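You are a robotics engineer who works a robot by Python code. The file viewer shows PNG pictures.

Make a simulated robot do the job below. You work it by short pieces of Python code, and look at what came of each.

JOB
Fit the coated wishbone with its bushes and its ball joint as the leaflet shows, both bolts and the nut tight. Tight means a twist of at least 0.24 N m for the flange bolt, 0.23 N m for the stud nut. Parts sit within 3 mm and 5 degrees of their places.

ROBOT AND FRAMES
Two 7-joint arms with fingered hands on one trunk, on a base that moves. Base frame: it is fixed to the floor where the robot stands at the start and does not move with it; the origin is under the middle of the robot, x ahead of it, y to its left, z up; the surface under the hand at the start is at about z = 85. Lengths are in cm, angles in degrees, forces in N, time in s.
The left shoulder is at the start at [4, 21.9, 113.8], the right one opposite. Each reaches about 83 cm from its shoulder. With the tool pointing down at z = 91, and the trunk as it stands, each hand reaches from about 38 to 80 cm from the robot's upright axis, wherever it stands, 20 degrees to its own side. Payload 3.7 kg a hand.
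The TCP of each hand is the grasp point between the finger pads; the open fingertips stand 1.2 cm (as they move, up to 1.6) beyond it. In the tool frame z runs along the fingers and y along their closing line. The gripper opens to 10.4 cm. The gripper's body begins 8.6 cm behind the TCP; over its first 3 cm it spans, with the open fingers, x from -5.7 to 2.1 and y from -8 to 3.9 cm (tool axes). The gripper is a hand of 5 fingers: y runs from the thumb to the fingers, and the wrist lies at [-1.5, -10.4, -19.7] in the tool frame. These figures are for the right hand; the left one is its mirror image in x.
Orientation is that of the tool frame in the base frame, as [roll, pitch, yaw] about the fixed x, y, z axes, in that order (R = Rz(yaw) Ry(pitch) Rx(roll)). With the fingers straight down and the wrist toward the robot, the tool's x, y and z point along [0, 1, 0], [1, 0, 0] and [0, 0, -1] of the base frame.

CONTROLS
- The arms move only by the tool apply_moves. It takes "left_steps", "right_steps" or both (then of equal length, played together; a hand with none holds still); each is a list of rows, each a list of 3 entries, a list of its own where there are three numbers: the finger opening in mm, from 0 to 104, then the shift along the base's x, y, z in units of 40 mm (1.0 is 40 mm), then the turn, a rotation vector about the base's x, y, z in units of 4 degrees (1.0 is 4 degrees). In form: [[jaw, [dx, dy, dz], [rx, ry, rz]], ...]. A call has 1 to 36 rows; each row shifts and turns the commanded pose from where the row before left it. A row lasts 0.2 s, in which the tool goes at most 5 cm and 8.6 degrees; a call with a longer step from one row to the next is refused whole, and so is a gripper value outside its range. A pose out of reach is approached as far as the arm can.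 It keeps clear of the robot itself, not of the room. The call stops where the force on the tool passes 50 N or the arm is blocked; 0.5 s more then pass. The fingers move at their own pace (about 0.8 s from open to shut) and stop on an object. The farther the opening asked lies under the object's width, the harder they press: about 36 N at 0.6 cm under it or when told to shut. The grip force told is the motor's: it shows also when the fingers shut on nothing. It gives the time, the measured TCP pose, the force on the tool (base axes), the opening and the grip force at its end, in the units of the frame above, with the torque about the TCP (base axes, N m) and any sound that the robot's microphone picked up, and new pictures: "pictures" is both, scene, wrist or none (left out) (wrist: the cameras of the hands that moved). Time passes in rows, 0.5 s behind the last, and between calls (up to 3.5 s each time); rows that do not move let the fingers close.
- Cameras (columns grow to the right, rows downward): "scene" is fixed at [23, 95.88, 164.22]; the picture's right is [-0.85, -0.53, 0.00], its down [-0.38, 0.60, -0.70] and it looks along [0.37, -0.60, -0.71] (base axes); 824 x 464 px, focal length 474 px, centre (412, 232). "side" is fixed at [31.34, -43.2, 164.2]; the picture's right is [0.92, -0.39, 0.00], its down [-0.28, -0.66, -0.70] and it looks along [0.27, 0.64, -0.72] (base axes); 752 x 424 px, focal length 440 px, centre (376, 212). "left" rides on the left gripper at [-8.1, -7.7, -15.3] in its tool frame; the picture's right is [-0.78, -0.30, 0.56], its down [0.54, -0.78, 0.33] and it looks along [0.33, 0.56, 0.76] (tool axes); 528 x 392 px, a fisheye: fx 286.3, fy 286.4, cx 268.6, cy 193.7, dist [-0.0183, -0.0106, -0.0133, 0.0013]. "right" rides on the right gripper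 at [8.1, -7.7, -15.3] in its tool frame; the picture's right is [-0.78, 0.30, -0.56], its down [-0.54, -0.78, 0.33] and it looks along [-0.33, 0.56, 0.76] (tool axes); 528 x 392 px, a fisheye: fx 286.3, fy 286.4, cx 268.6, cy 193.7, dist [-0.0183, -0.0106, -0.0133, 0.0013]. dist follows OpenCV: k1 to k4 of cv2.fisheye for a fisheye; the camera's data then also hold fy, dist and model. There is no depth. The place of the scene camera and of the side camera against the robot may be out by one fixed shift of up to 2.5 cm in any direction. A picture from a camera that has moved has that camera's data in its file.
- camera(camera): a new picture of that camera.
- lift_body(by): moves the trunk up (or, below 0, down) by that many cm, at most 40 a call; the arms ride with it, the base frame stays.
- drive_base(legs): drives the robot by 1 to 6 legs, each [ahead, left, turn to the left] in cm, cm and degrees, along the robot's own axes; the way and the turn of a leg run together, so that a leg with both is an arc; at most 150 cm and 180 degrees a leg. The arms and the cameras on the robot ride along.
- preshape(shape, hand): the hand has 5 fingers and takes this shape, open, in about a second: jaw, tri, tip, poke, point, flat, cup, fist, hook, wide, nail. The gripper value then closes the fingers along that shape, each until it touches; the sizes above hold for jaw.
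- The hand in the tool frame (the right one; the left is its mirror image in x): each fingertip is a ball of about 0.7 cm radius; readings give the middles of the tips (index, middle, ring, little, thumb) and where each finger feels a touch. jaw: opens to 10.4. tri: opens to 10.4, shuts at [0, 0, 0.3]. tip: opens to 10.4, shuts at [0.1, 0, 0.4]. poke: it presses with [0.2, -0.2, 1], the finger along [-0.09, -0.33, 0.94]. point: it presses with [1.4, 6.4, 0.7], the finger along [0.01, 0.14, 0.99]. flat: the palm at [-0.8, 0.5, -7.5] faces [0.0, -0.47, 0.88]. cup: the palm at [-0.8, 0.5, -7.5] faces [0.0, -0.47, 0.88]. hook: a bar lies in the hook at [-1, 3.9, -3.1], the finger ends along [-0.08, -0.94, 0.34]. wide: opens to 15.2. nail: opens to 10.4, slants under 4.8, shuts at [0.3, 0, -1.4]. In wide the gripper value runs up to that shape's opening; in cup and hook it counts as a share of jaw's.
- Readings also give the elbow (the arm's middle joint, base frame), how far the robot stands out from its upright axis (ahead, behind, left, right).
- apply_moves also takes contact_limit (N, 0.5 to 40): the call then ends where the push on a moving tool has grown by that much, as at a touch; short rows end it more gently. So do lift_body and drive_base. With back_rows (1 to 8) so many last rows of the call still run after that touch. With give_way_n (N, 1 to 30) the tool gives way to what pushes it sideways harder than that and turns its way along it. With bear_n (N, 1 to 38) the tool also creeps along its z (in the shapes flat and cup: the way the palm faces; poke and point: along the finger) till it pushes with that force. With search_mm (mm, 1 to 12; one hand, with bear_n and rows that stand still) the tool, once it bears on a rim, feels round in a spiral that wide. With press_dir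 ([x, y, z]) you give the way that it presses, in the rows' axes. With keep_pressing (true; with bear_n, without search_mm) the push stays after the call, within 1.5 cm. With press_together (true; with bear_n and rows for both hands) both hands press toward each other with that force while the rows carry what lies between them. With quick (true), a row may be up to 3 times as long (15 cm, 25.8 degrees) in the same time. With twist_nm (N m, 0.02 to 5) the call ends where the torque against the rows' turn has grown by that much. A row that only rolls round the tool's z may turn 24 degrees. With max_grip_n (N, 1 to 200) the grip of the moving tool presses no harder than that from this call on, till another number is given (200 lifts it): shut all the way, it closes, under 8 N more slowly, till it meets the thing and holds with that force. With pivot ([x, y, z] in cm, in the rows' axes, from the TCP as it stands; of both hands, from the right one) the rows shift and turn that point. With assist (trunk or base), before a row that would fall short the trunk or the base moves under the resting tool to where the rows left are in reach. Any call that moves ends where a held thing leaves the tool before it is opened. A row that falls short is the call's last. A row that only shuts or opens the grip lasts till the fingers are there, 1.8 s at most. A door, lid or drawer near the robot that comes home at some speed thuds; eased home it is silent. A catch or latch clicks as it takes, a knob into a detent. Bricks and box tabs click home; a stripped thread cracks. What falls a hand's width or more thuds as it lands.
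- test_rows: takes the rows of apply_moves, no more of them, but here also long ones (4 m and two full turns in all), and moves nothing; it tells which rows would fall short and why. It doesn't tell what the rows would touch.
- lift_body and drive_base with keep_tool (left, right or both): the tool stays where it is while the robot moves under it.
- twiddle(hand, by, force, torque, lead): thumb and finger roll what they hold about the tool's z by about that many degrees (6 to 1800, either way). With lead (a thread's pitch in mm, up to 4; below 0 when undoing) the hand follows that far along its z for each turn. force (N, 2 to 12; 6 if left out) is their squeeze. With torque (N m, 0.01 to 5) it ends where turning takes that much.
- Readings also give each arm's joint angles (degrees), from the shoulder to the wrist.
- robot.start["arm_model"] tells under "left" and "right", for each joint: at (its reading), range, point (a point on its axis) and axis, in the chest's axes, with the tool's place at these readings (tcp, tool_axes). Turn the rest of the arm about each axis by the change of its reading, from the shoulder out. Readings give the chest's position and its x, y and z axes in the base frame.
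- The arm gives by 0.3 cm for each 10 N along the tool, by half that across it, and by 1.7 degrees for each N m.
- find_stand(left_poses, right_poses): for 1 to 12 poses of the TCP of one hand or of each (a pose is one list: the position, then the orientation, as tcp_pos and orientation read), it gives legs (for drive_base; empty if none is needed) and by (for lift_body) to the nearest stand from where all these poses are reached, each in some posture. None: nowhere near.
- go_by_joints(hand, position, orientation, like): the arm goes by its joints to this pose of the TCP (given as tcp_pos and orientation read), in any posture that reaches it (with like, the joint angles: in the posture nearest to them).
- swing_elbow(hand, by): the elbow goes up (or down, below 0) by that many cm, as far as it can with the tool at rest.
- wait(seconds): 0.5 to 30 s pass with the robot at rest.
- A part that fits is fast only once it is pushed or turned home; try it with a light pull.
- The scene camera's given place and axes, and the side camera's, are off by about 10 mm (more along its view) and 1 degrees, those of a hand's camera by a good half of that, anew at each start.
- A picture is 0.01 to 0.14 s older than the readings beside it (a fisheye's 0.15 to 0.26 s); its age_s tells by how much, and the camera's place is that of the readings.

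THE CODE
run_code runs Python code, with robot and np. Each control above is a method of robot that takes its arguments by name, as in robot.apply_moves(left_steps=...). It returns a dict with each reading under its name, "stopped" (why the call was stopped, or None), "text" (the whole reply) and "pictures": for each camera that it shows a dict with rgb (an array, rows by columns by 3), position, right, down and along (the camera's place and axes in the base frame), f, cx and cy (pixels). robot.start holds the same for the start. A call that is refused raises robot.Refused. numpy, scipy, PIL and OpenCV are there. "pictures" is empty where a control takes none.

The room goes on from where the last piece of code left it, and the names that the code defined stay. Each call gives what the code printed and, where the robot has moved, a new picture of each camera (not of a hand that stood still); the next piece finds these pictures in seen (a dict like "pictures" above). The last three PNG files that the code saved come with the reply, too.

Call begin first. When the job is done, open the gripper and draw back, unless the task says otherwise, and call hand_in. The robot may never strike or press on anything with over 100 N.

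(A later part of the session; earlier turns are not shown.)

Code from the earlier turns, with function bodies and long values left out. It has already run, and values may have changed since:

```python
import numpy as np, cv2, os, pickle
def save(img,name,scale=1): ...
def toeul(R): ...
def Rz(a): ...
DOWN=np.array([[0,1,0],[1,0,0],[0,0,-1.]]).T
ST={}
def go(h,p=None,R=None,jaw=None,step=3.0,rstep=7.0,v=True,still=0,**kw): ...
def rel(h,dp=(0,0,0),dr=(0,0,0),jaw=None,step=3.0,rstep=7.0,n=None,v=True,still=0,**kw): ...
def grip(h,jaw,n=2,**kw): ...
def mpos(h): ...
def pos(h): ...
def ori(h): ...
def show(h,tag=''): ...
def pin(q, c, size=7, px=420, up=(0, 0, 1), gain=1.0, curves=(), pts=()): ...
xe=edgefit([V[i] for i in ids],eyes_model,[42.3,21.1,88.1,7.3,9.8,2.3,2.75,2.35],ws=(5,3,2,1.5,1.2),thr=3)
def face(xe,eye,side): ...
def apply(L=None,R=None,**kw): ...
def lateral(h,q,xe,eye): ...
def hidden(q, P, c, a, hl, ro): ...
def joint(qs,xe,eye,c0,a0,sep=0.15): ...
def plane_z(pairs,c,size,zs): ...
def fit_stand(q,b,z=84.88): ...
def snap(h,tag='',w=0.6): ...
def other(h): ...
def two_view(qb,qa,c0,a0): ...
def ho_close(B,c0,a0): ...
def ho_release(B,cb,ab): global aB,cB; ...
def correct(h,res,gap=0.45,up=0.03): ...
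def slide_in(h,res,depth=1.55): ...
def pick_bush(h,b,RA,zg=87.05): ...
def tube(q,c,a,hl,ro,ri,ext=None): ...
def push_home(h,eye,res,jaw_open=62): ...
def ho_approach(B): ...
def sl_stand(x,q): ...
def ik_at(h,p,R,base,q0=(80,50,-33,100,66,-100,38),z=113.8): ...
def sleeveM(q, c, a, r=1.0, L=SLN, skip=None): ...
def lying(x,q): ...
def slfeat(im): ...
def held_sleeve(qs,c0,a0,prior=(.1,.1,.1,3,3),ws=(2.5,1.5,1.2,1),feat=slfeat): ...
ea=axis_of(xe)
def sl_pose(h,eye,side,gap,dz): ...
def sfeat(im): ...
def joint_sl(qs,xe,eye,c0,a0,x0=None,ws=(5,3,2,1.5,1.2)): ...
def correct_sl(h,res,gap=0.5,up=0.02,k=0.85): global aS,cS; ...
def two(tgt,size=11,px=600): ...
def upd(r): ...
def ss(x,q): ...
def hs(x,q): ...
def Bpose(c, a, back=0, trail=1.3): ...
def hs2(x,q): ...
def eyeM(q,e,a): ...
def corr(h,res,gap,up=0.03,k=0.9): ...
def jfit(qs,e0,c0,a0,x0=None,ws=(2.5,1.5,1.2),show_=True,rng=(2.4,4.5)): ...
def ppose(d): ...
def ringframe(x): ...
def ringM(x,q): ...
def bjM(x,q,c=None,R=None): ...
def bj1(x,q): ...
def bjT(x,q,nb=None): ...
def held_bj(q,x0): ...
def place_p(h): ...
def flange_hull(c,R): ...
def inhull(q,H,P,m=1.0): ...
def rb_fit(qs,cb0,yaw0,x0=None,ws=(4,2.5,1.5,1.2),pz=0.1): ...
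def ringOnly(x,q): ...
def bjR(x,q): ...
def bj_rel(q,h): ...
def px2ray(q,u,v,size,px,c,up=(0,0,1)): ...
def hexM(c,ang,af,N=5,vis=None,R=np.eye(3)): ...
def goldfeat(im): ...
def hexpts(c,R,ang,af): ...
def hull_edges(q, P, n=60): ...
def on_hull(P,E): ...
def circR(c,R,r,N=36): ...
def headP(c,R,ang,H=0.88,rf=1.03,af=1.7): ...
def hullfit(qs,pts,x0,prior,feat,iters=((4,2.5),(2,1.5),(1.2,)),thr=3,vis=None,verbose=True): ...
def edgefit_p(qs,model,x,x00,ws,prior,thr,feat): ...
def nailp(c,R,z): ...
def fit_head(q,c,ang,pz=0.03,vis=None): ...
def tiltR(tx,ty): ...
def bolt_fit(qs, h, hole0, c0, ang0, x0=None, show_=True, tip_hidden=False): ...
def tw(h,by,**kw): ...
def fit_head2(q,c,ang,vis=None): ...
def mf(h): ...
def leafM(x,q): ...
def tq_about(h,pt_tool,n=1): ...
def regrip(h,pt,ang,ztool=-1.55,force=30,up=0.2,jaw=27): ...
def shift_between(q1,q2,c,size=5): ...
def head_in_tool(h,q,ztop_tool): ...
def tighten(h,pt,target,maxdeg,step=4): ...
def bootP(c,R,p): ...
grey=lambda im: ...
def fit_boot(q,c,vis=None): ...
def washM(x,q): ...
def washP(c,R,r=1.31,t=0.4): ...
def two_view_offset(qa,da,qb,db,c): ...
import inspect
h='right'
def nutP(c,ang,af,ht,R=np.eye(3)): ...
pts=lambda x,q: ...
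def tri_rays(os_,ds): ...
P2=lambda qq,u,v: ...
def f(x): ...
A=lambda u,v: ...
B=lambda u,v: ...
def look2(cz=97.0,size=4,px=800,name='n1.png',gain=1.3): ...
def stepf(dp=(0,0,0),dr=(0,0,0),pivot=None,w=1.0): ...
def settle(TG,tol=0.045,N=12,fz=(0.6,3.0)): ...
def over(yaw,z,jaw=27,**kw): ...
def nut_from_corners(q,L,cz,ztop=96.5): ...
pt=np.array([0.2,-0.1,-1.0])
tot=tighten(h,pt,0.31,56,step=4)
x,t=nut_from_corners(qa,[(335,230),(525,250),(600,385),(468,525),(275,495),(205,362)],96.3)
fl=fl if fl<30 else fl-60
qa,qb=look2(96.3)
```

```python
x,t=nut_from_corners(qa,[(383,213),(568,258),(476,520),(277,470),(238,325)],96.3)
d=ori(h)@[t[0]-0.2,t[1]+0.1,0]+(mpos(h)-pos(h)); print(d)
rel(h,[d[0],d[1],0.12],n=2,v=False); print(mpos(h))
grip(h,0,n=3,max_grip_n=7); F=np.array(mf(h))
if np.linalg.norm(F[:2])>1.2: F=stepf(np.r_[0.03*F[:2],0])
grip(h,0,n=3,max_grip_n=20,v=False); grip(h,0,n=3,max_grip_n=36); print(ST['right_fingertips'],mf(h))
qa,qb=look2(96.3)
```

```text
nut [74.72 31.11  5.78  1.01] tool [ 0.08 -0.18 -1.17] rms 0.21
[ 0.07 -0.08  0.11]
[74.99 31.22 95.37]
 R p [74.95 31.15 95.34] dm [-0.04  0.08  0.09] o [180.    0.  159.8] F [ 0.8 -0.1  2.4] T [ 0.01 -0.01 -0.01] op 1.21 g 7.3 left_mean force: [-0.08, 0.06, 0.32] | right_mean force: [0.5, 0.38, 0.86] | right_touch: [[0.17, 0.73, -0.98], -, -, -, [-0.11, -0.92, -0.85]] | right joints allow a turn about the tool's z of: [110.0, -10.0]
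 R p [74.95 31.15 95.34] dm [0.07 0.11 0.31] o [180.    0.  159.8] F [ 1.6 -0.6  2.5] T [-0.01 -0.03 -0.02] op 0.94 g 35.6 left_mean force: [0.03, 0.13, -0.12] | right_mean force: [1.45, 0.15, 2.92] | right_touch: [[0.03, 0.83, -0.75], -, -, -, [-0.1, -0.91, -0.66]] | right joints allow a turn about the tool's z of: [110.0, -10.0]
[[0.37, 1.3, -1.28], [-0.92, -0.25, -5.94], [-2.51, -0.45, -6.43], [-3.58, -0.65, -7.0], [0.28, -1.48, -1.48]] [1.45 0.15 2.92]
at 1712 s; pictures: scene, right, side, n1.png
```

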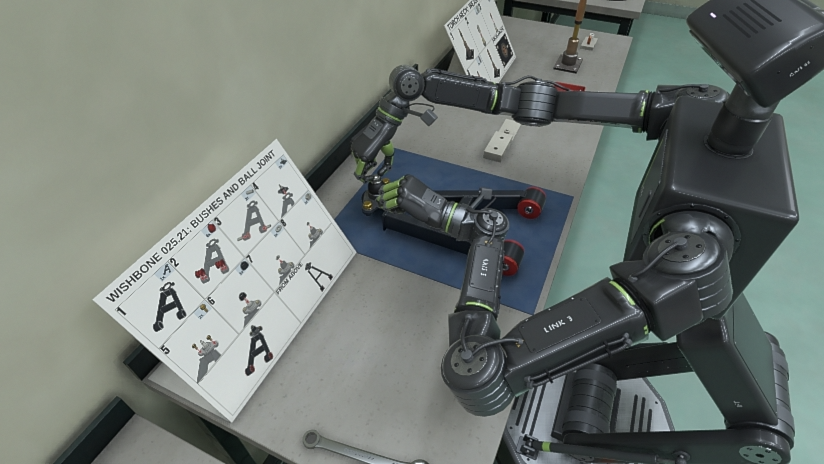

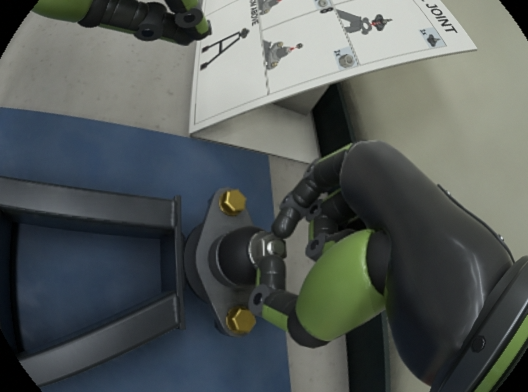

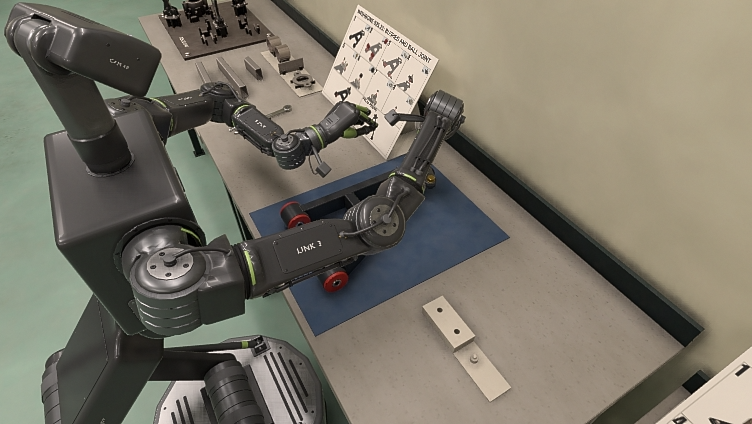

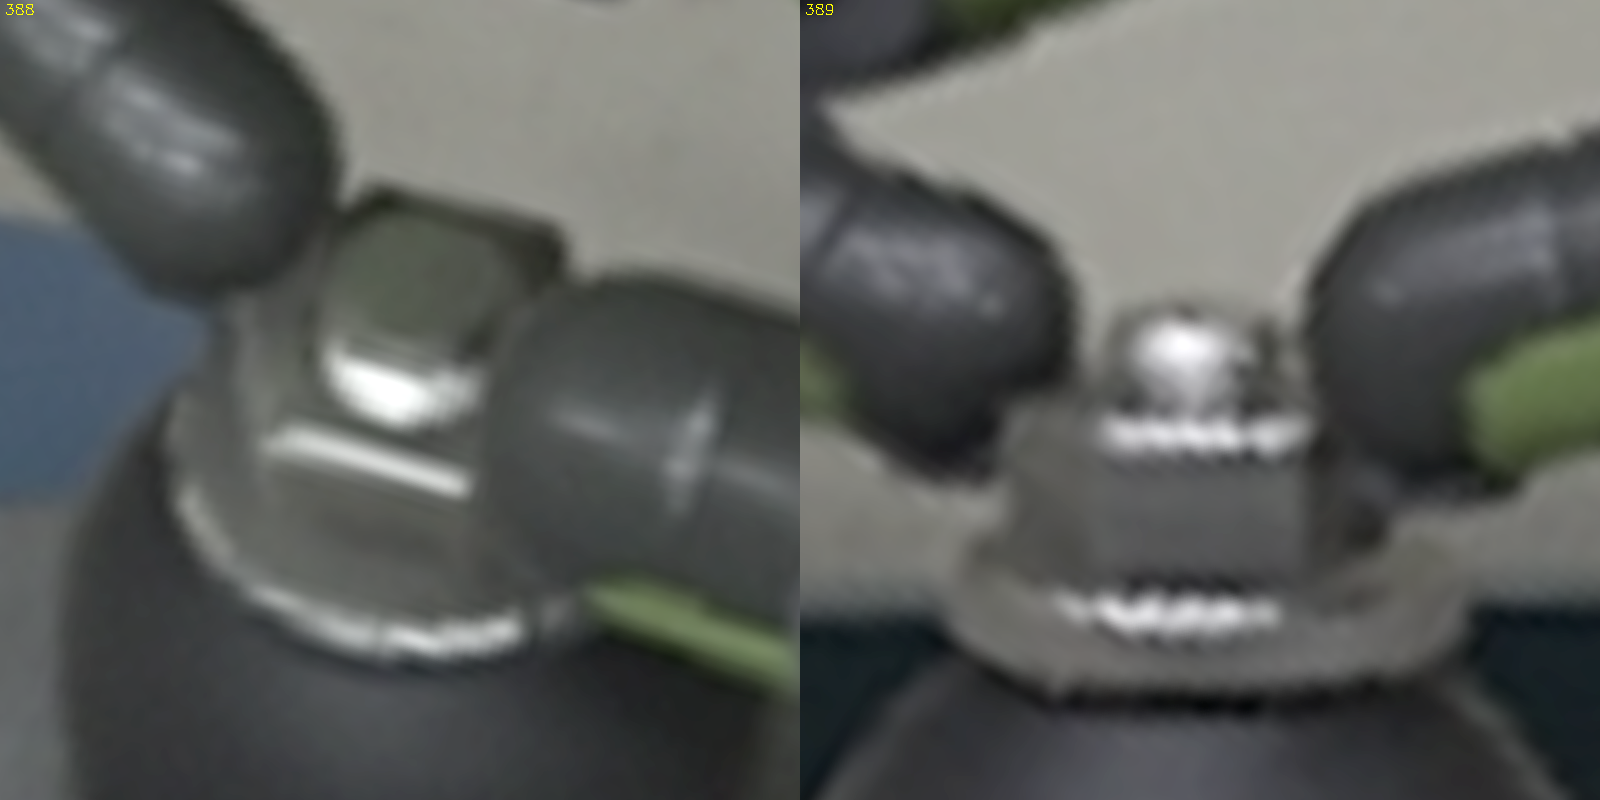

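```python
grip(h,22,n=3,v=False)
rel(h,[0.02,0.0,-0.17],n=2,v=False); print(mpos(h))
grip(h,0,n=3,max_grip_n=7); F=np.array(mf(h))
if np.linalg.norm(F[:2])>1.2: F=stepf(np.r_[0.03*F[:2],0])
grip(h,0,n=3,max_grip_n=20,v=False); grip(h,0,n=3,max_grip_n=36); print(ST['right_fingertips'],mf(h))
qa,qb=look2(96.3,name='n0.png')
print('zero',tq_about(h,pt,4))
tot=tighten(h,pt,0.31,36,step=3); print(tot,toeul(ori(h)))
print('held',tq_about(h,pt,8), mf(h))
qa,qb=look2(96.3)
```

```text
[75.06 31.19 95.1 ]
 R p [74.99 31.15 95.16] dm [ 0.   -0.12 -0.02] o [180.    0.  159.8] F [1.4 0.  1. ] T [-0.04  0.01 -0.03] op 1.23 g 6.6 left_mean force: [0.06, 0.33, 0.0] | right_mean force: [1.06, 0.54, 0.4] | right_touch: [[0.3, 0.79, -1.26], -, -, -, [0.11, -0.93, -1.11]] | right joints allow a turn about the tool's z of: [110.0, -10.0]
 R p [74.99 31.15 95.16] dm [ 0.    0.03 -0.01] o [180.    0.  159.8] F [0.3 0.5 2.1] T [-0.05  0.04 -0.03] op 1.02 g 35.3 left_mean force: [-0.49, 0.22, 0.35] | right_mean force: [0.47, 0.04, 1.77] | right_touch: [[0.1, 0.79, -0.73], -, -, -, [-0.12, -0.85, -0.83]] | right joints allow a turn about the tool's z of: [110.0, -10.0]
[[0.27, 1.35, -1.23], [-0.82, -0.29, -5.93], [-2.52, -0.38, -6.52], [-3.81, -0.55, -7.07], [0.19, -1.36, -1.59]] [0.47 0.04 1.77]
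zero -0.030674971080251162
3 Tz 0.052 F [1.  0.9 2.4] op 1.0 g 35.8 ['right_touch: [[0.03, 0.79, -0.86], -, -, -, [-0.15, -0.94, -0.79]]']
6 Tz 0.045 F [0.6 2.1 1.9] op 1.01 g 36.8 ['right_touch: [[-0.17, 0.72, -0.79], -, -, -, [-0.21, -0.96, -0.88]]']
9 Tz 0.116 F [1.2 2.5 2.2] op 1.0 g 35.9 ['right_touch: [[-0.07, 0.75, -0.65], -, -, -, [-0.21, -0.95, -0.98]]']
12 Tz 0.123 F [-0.8  1.5  2.8] op 0.99 g 35.8 ['right_touch: [[-0.12, 0.84, -0.69], -, -, -, [-0.3, -0.86, -1.02]]']
15 Tz 0.329 F [0.2 4.1 2.4] op 0.99 g 36.2 ['right_touch: [[-0.08, 0.81, -0.71], -, -, -, [0.19, -0.88, -1.03]]']
15 [-179.96    0.    144.94]
held 0.33453569099386704 [3.21 2.28 2.96]
at 1729 s; pictures: scene, right, side, n0.png, n1.png
```

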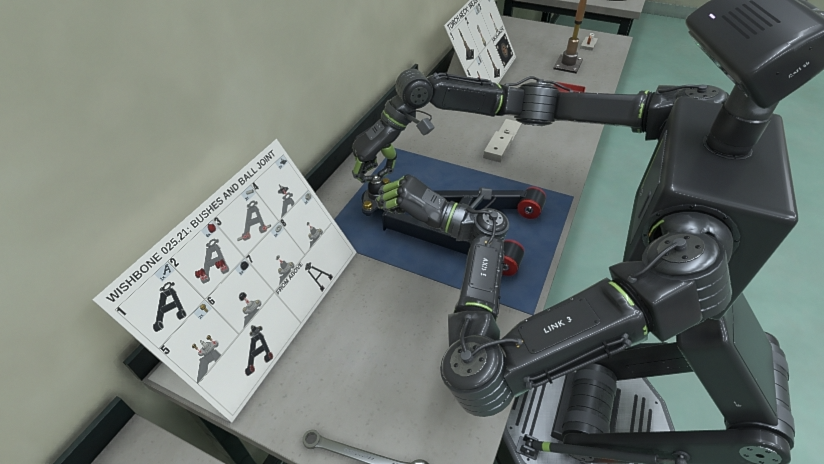

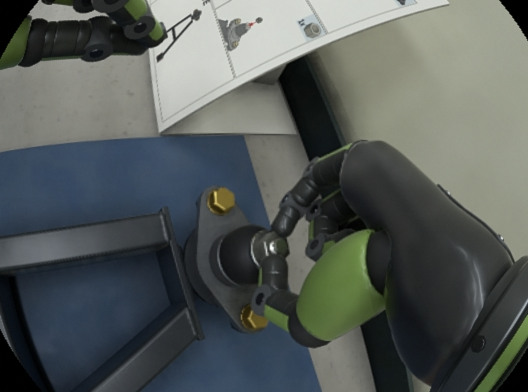

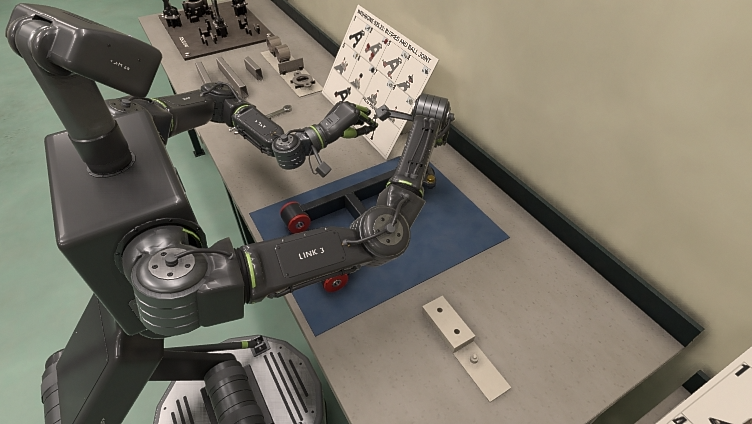

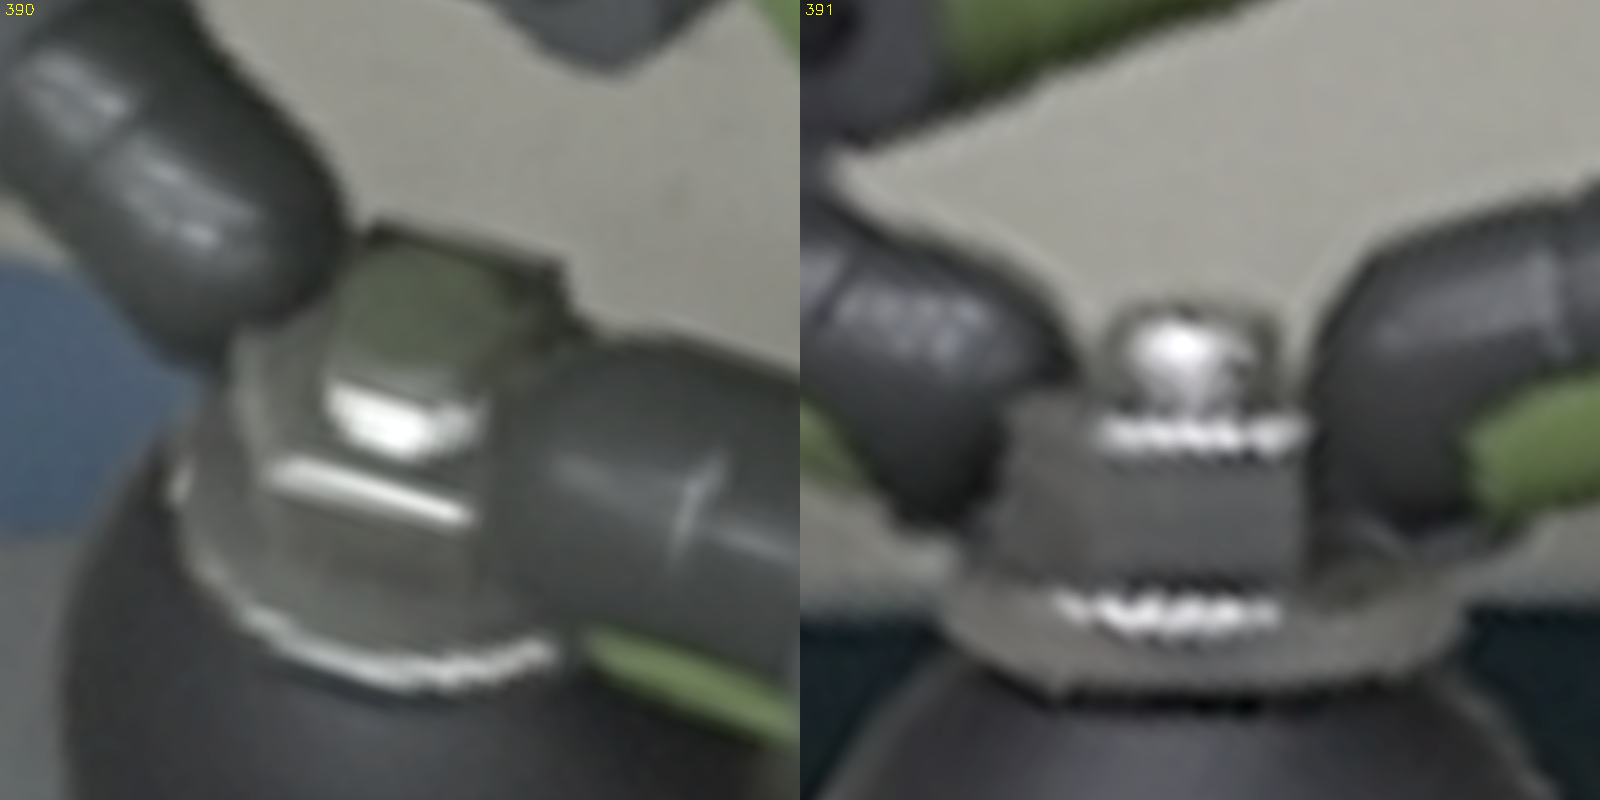

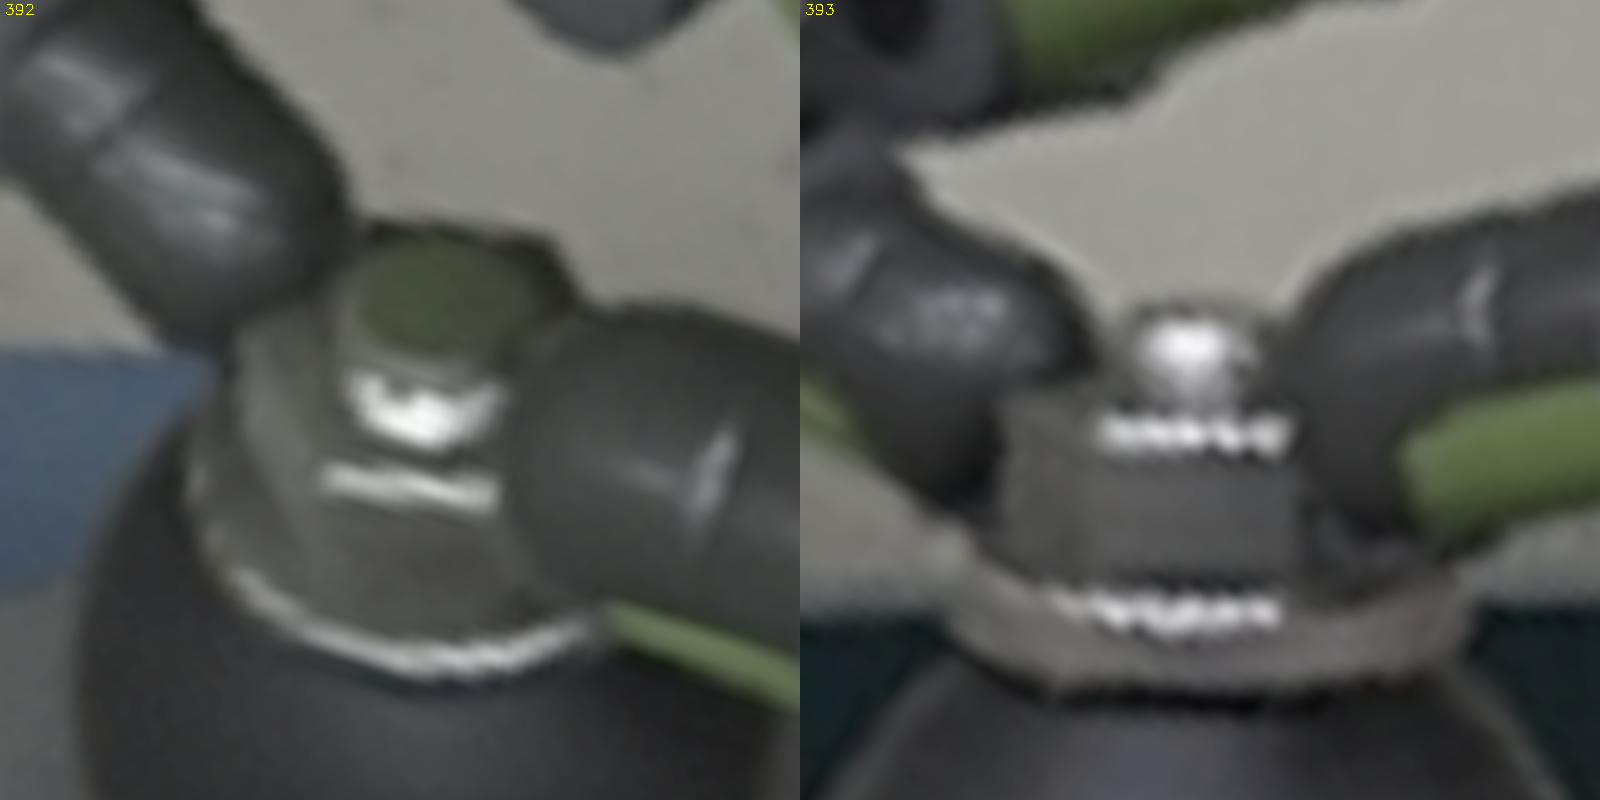

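```python
rel(h,[0,0,0],[0,0,6],n=3,pivot=list(map(float,ori(h)@pt)),v=False)
grip(h,24,n=3,v=False)
over(66.5,95.36,24,still=1)
qa,qb=look2(96.3,name='n0.png'); print(mpos(h))
```

```text
R p [74.89 31.21 95.35] dm [ 0.06  0.11 -0.03] o [180.    0.  156.5] F [ 0.3 -0.3  0.1] T [-0.02  0.01  0.01] op 2.41 g 0.1 right joints allow a turn about the tool's z of: [110.0, -20.0]
[74.96 31.32 95.32]
at 1733 s; pictures: scene, right, side, n0.png
```

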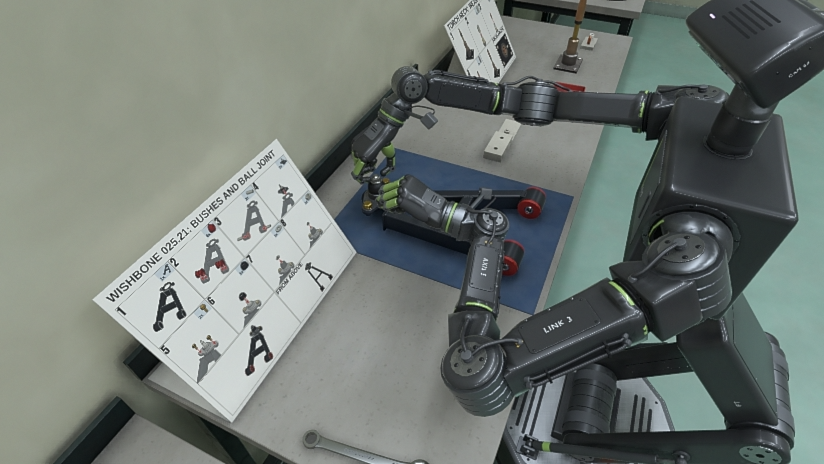

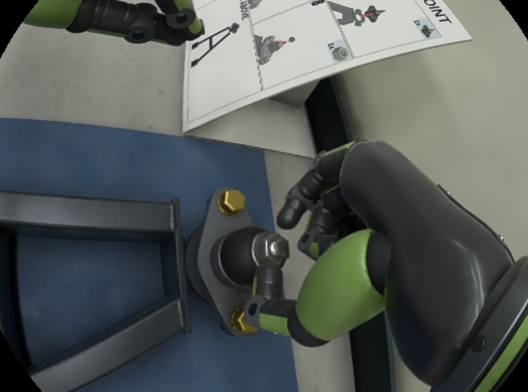

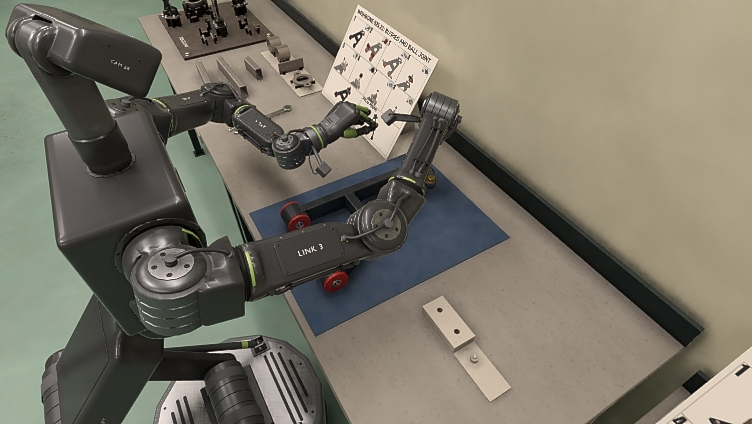

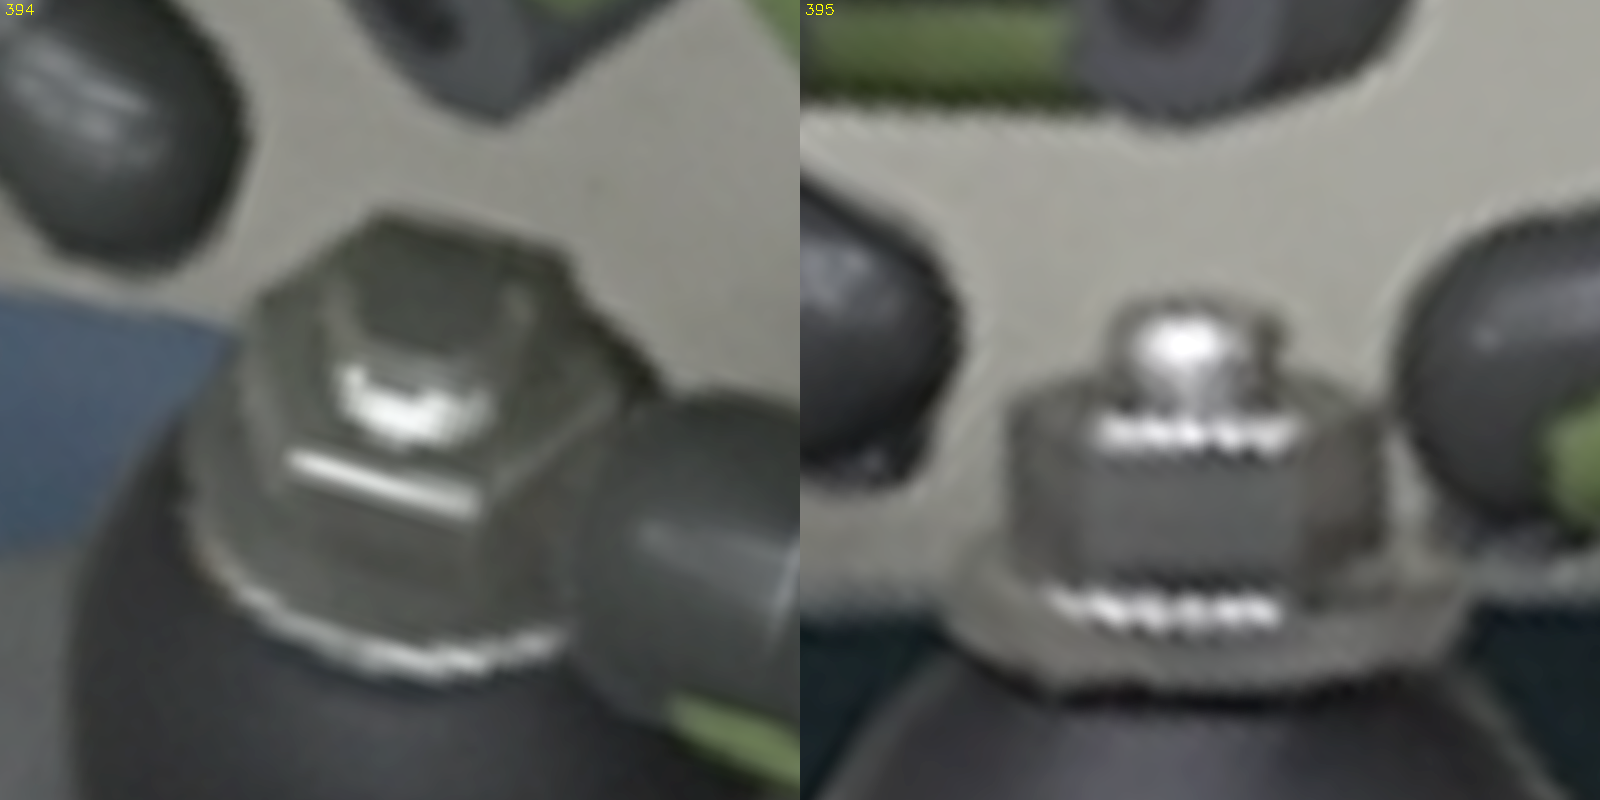

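```python
x,t=nut_from_corners(qa,[(381,208),(568,253),(482,510),(285,460),(243,312),(622,385)],96.3)
rel(h,[0.06,-0.06,0.0],n=2,v=False); print(mpos(h))
grip(h,0,n=3,max_grip_n=7); F=np.array(mf(h))
if np.linalg.norm(F[:2])>1.2: F=stepf(np.r_[0.03*F[:2],0])
grip(h,0,n=3,max_grip_n=20,v=False); grip(h,0,n=3,max_grip_n=36); print(mpos(h),mf(h))
print('zero',tq_about(h,pt,4))
tot=tighten(h,pt,0.295,24,step=3); print(tot,toeul(ori(h)),mpos(h))
print('held',tq_about(h,pt,8), mf(h))
qa,qb=look2(96.3)
```

```text
nut [74.79 31.11  3.44  0.99] tool [ 0.07 -0.26 -1.18] rms 0.29
[74.96 31.19 95.23]
 R p [74.95 31.16 95.33] dm [-0.05  0.05 -0.04] o [180.    0.  156.5] F [0.8 1.5 1.6] T [-0.02  0.   -0.03] op 1.18 g 6.6 left_mean force: [0.19, 0.09, -0.03] | right_mean force: [0.41, 0.83, 0.47] | right_touch: [[0.01, 0.78, -0.91], -, -, -, [-0.01, -0.95, -0.86]] | right joints allow a turn about the tool's z of: [110.0, -20.0]
 R p [74.95 31.16 95.33] dm [-0.06  0.03 -0.  ] o [180.    0.  156.5] F [-0.6  1.1  2.9] T [-0.07 -0.01 -0.01] op 0.99 g 35.9 left_mean force: [-0.32, 0.24, 0.16] | right_mean force: [0.09, 1.38, 2.6] | right_touch: [[-0.01, 0.78, -0.72], -, -, -, [-0.08, -0.87, -0.77]] | right joints allow a turn about the tool's z of: [110.0, -20.0]
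[74.89 31.19 95.33] [0.09 1.38 2.6 ]
zero -0.003235298204747551
3 Tz 0.065 F [0.2 2.4 3.8] op 0.95 g 36.1 ['right_touch: [[0.0, 0.81, -0.66], -, -, -, [-0.09, -0.89, -0.84]]']
6 Tz 0.045 F [1.2 2.1 2.4] op 0.94 g 36.2 ['right_touch: [[-0.04, 0.81, -0.68], -, -, -, [-0.11, -0.83, -0.79]]']
9 Tz 0.097 F [1.5 3.2 2.2] op 0.94 g 35.6 ['right_touch: [[-0.13, 0.79, -0.64], -, -, -, [-0.16, -0.95, -0.93]]']
12 Tz 0.164 F [-1.2  1.9  1.7] op 0.93 g 36.4 ['right_touch: [[-0.1, 0.83, -0.69], -, -, -, [0.05, -0.95, -0.88]]']
15 Tz 0.313 F [1.4 3.8 2.8] op 0.93 g 36.2 ['right_touch: [[-0.17, 0.72, -0.65], -, -, -, [0.19, -0.9, -0.93]]']
15 [179.97   0.02 141.54] [74.77 31.14 95.49]
held 0.3631850204905043 [0.85 3.55 3.05]
at 1747 s; pictures: scene, right, side, n1.png
```

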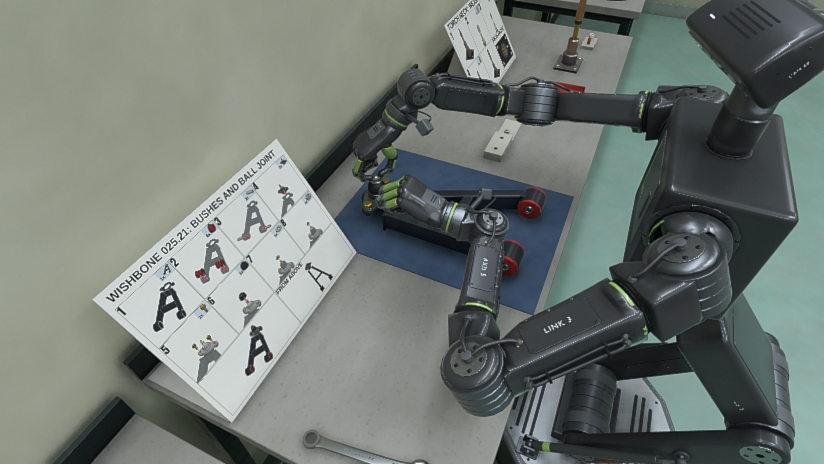

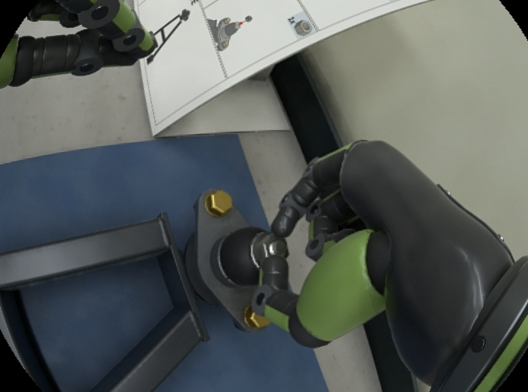

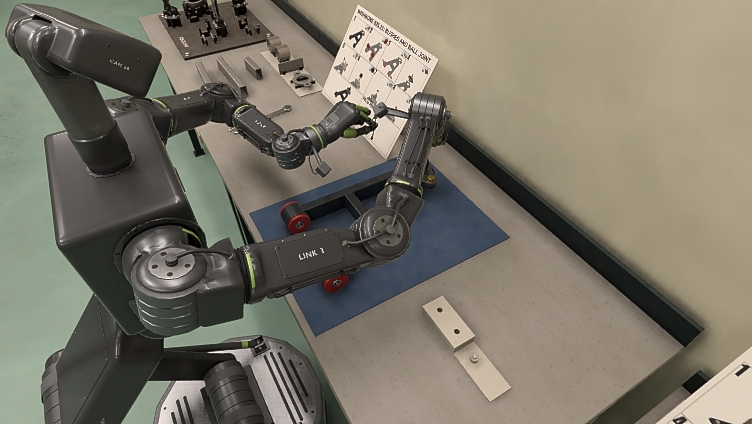

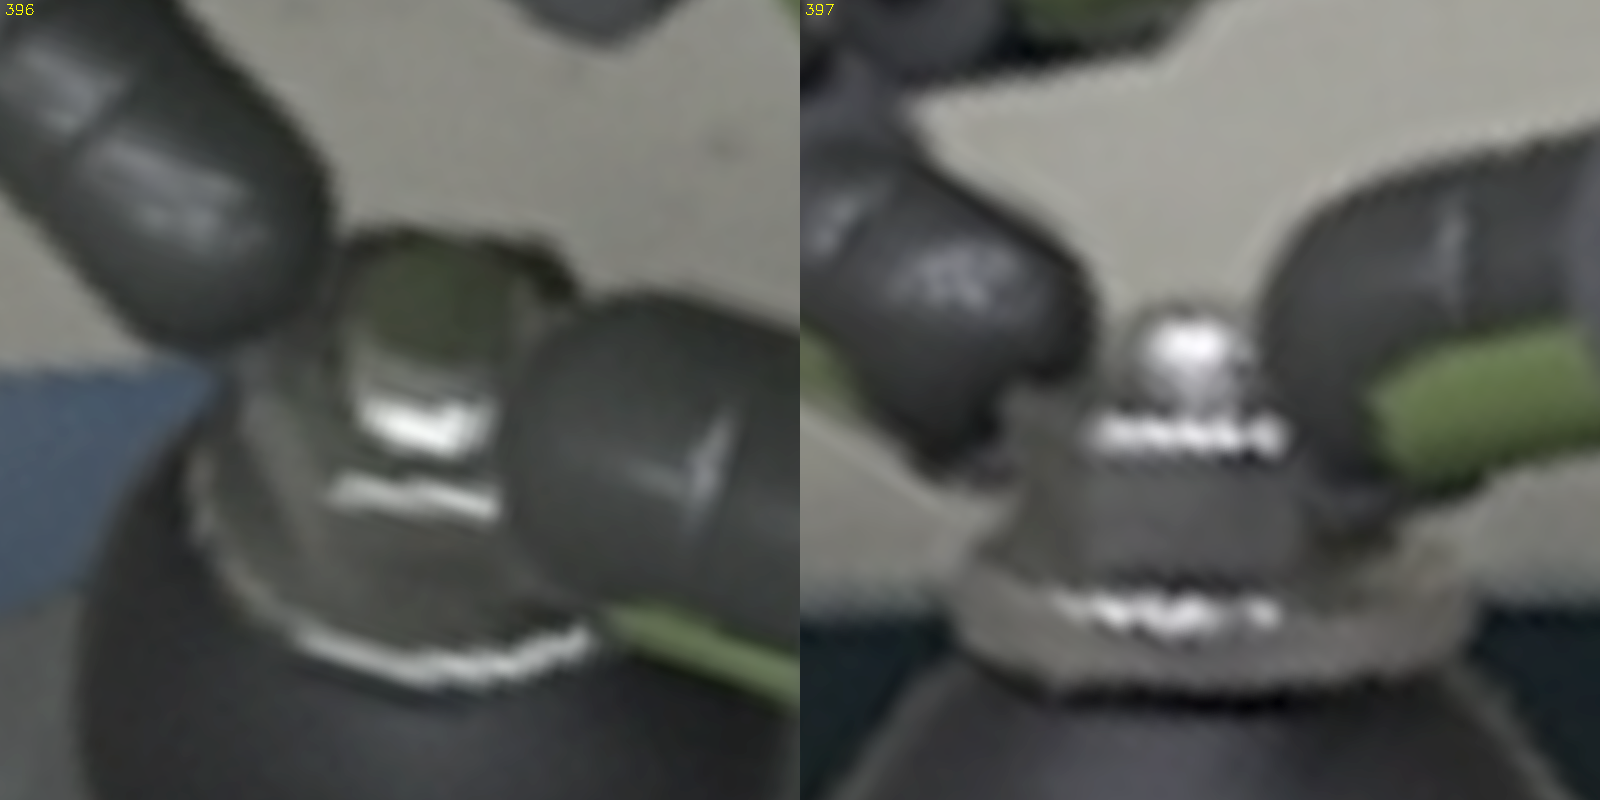

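```python
r=rel(h,[0,0,0],[0,0,7],n=3,pivot=list(map(float,ori(h)@pt)),v=False); print('unloaded',tq_about(h,pt,2))
r=grip(h,34,n=3); print([l for l in r['text'].split('\n') if l.startswith('heard')])
rel(h,[0,0,5],n=5,jaw=50)
qa=snap('right'); qb=snap('left',w=0)
c=np.array([74.6,31.2,93])
save(np.hstack([np.asarray(pin(qq,c,14,900,gain=1.3)) for qq in (qa,qb)]),'n1.png')
```

```text
unloaded 0.23666706385960673
 R p [74.93 31.13 95.36] dm [-0.03 -0.13  0.09] o [180.    0.  148.5] F [0.3 0.2 0.5] T [-0.04 -0.05 -0.01] op 3.43 g 0.1 left_mean force: [0.0, -0.04, 0.0] | right_mean force: [0.4, 0.9, 0.39] | right joints allow a turn about the tool's z of: [100.0, -20.0]
[]
 R p [ 74.91  31.13 100.35] dm [-0.09 -0.01 -0.06] o [180.    0.  148.6] F [ 0.5 -0.1 -0.5] T [-0.04  0.02 -0.03] op 5.0 g 0.0 right joints allow a turn about the tool's z of: [100.0, -20.0]
at 1752 s; pictures: scene, right, side, n1.png
```

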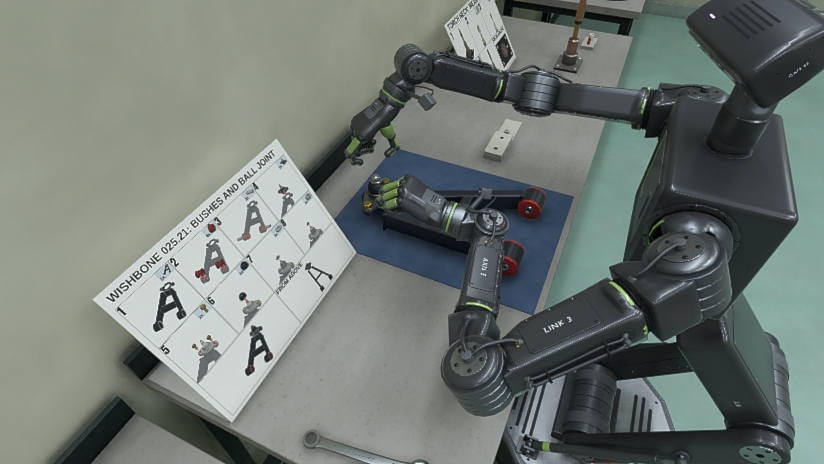

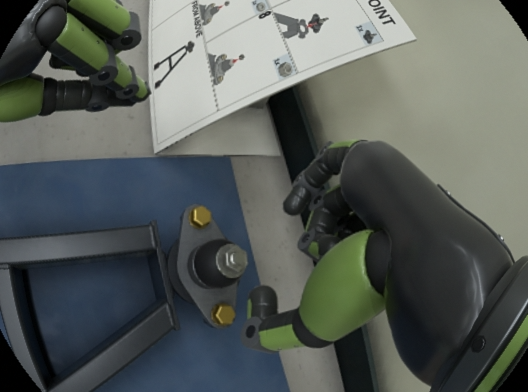

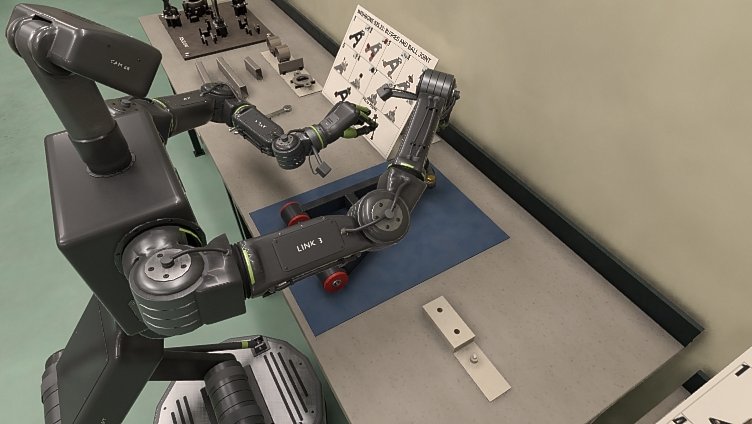

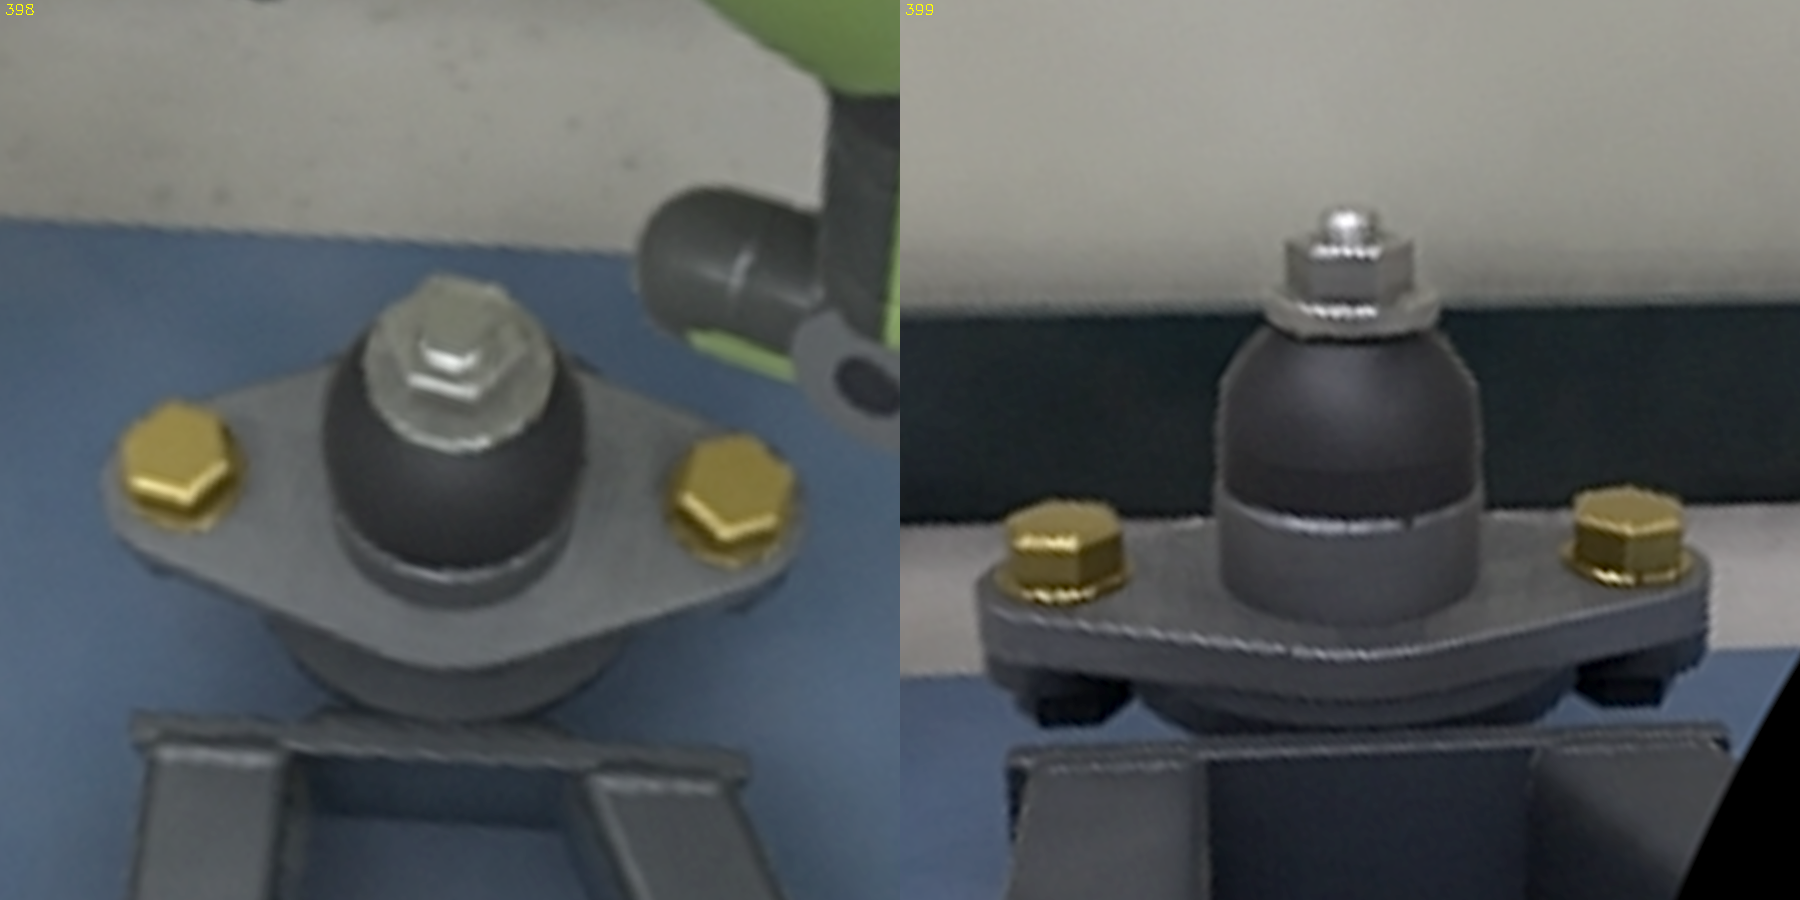

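```python
rel(h,[0,-4,4],n=4,v=False)
go(h,[62,0,106],Rz(10)@DOWN,jaw=60)
q=snap('left',w=0); q0=q
rel('left',[-6,3,6],n=6)
go('left',[58,46,108],DOWN,step=2,rstep=5)
q=snap('left')
save(np.asarray(pin(q,[78,46,99],40,1200,gain=1.1)),'l1.png')
import glob,os
print(sorted(glob.glob('*leaf*')))
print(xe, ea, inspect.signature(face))
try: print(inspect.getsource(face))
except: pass
```

```text
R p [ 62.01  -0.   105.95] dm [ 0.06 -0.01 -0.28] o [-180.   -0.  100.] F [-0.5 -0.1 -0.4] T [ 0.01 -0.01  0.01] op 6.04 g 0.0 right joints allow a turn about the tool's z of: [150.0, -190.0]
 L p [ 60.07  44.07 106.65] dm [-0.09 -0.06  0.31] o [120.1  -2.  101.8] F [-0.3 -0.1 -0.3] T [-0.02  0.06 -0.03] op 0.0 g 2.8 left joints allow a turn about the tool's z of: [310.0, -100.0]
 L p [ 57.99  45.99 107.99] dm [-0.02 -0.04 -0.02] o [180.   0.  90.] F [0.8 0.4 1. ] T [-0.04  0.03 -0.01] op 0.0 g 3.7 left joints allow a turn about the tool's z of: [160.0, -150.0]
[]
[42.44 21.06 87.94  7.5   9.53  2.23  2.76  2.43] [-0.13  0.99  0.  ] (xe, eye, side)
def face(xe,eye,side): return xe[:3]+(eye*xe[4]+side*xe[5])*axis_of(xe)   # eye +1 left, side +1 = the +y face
at 1762 s; pictures: scene, right, left, side, l1.png
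```

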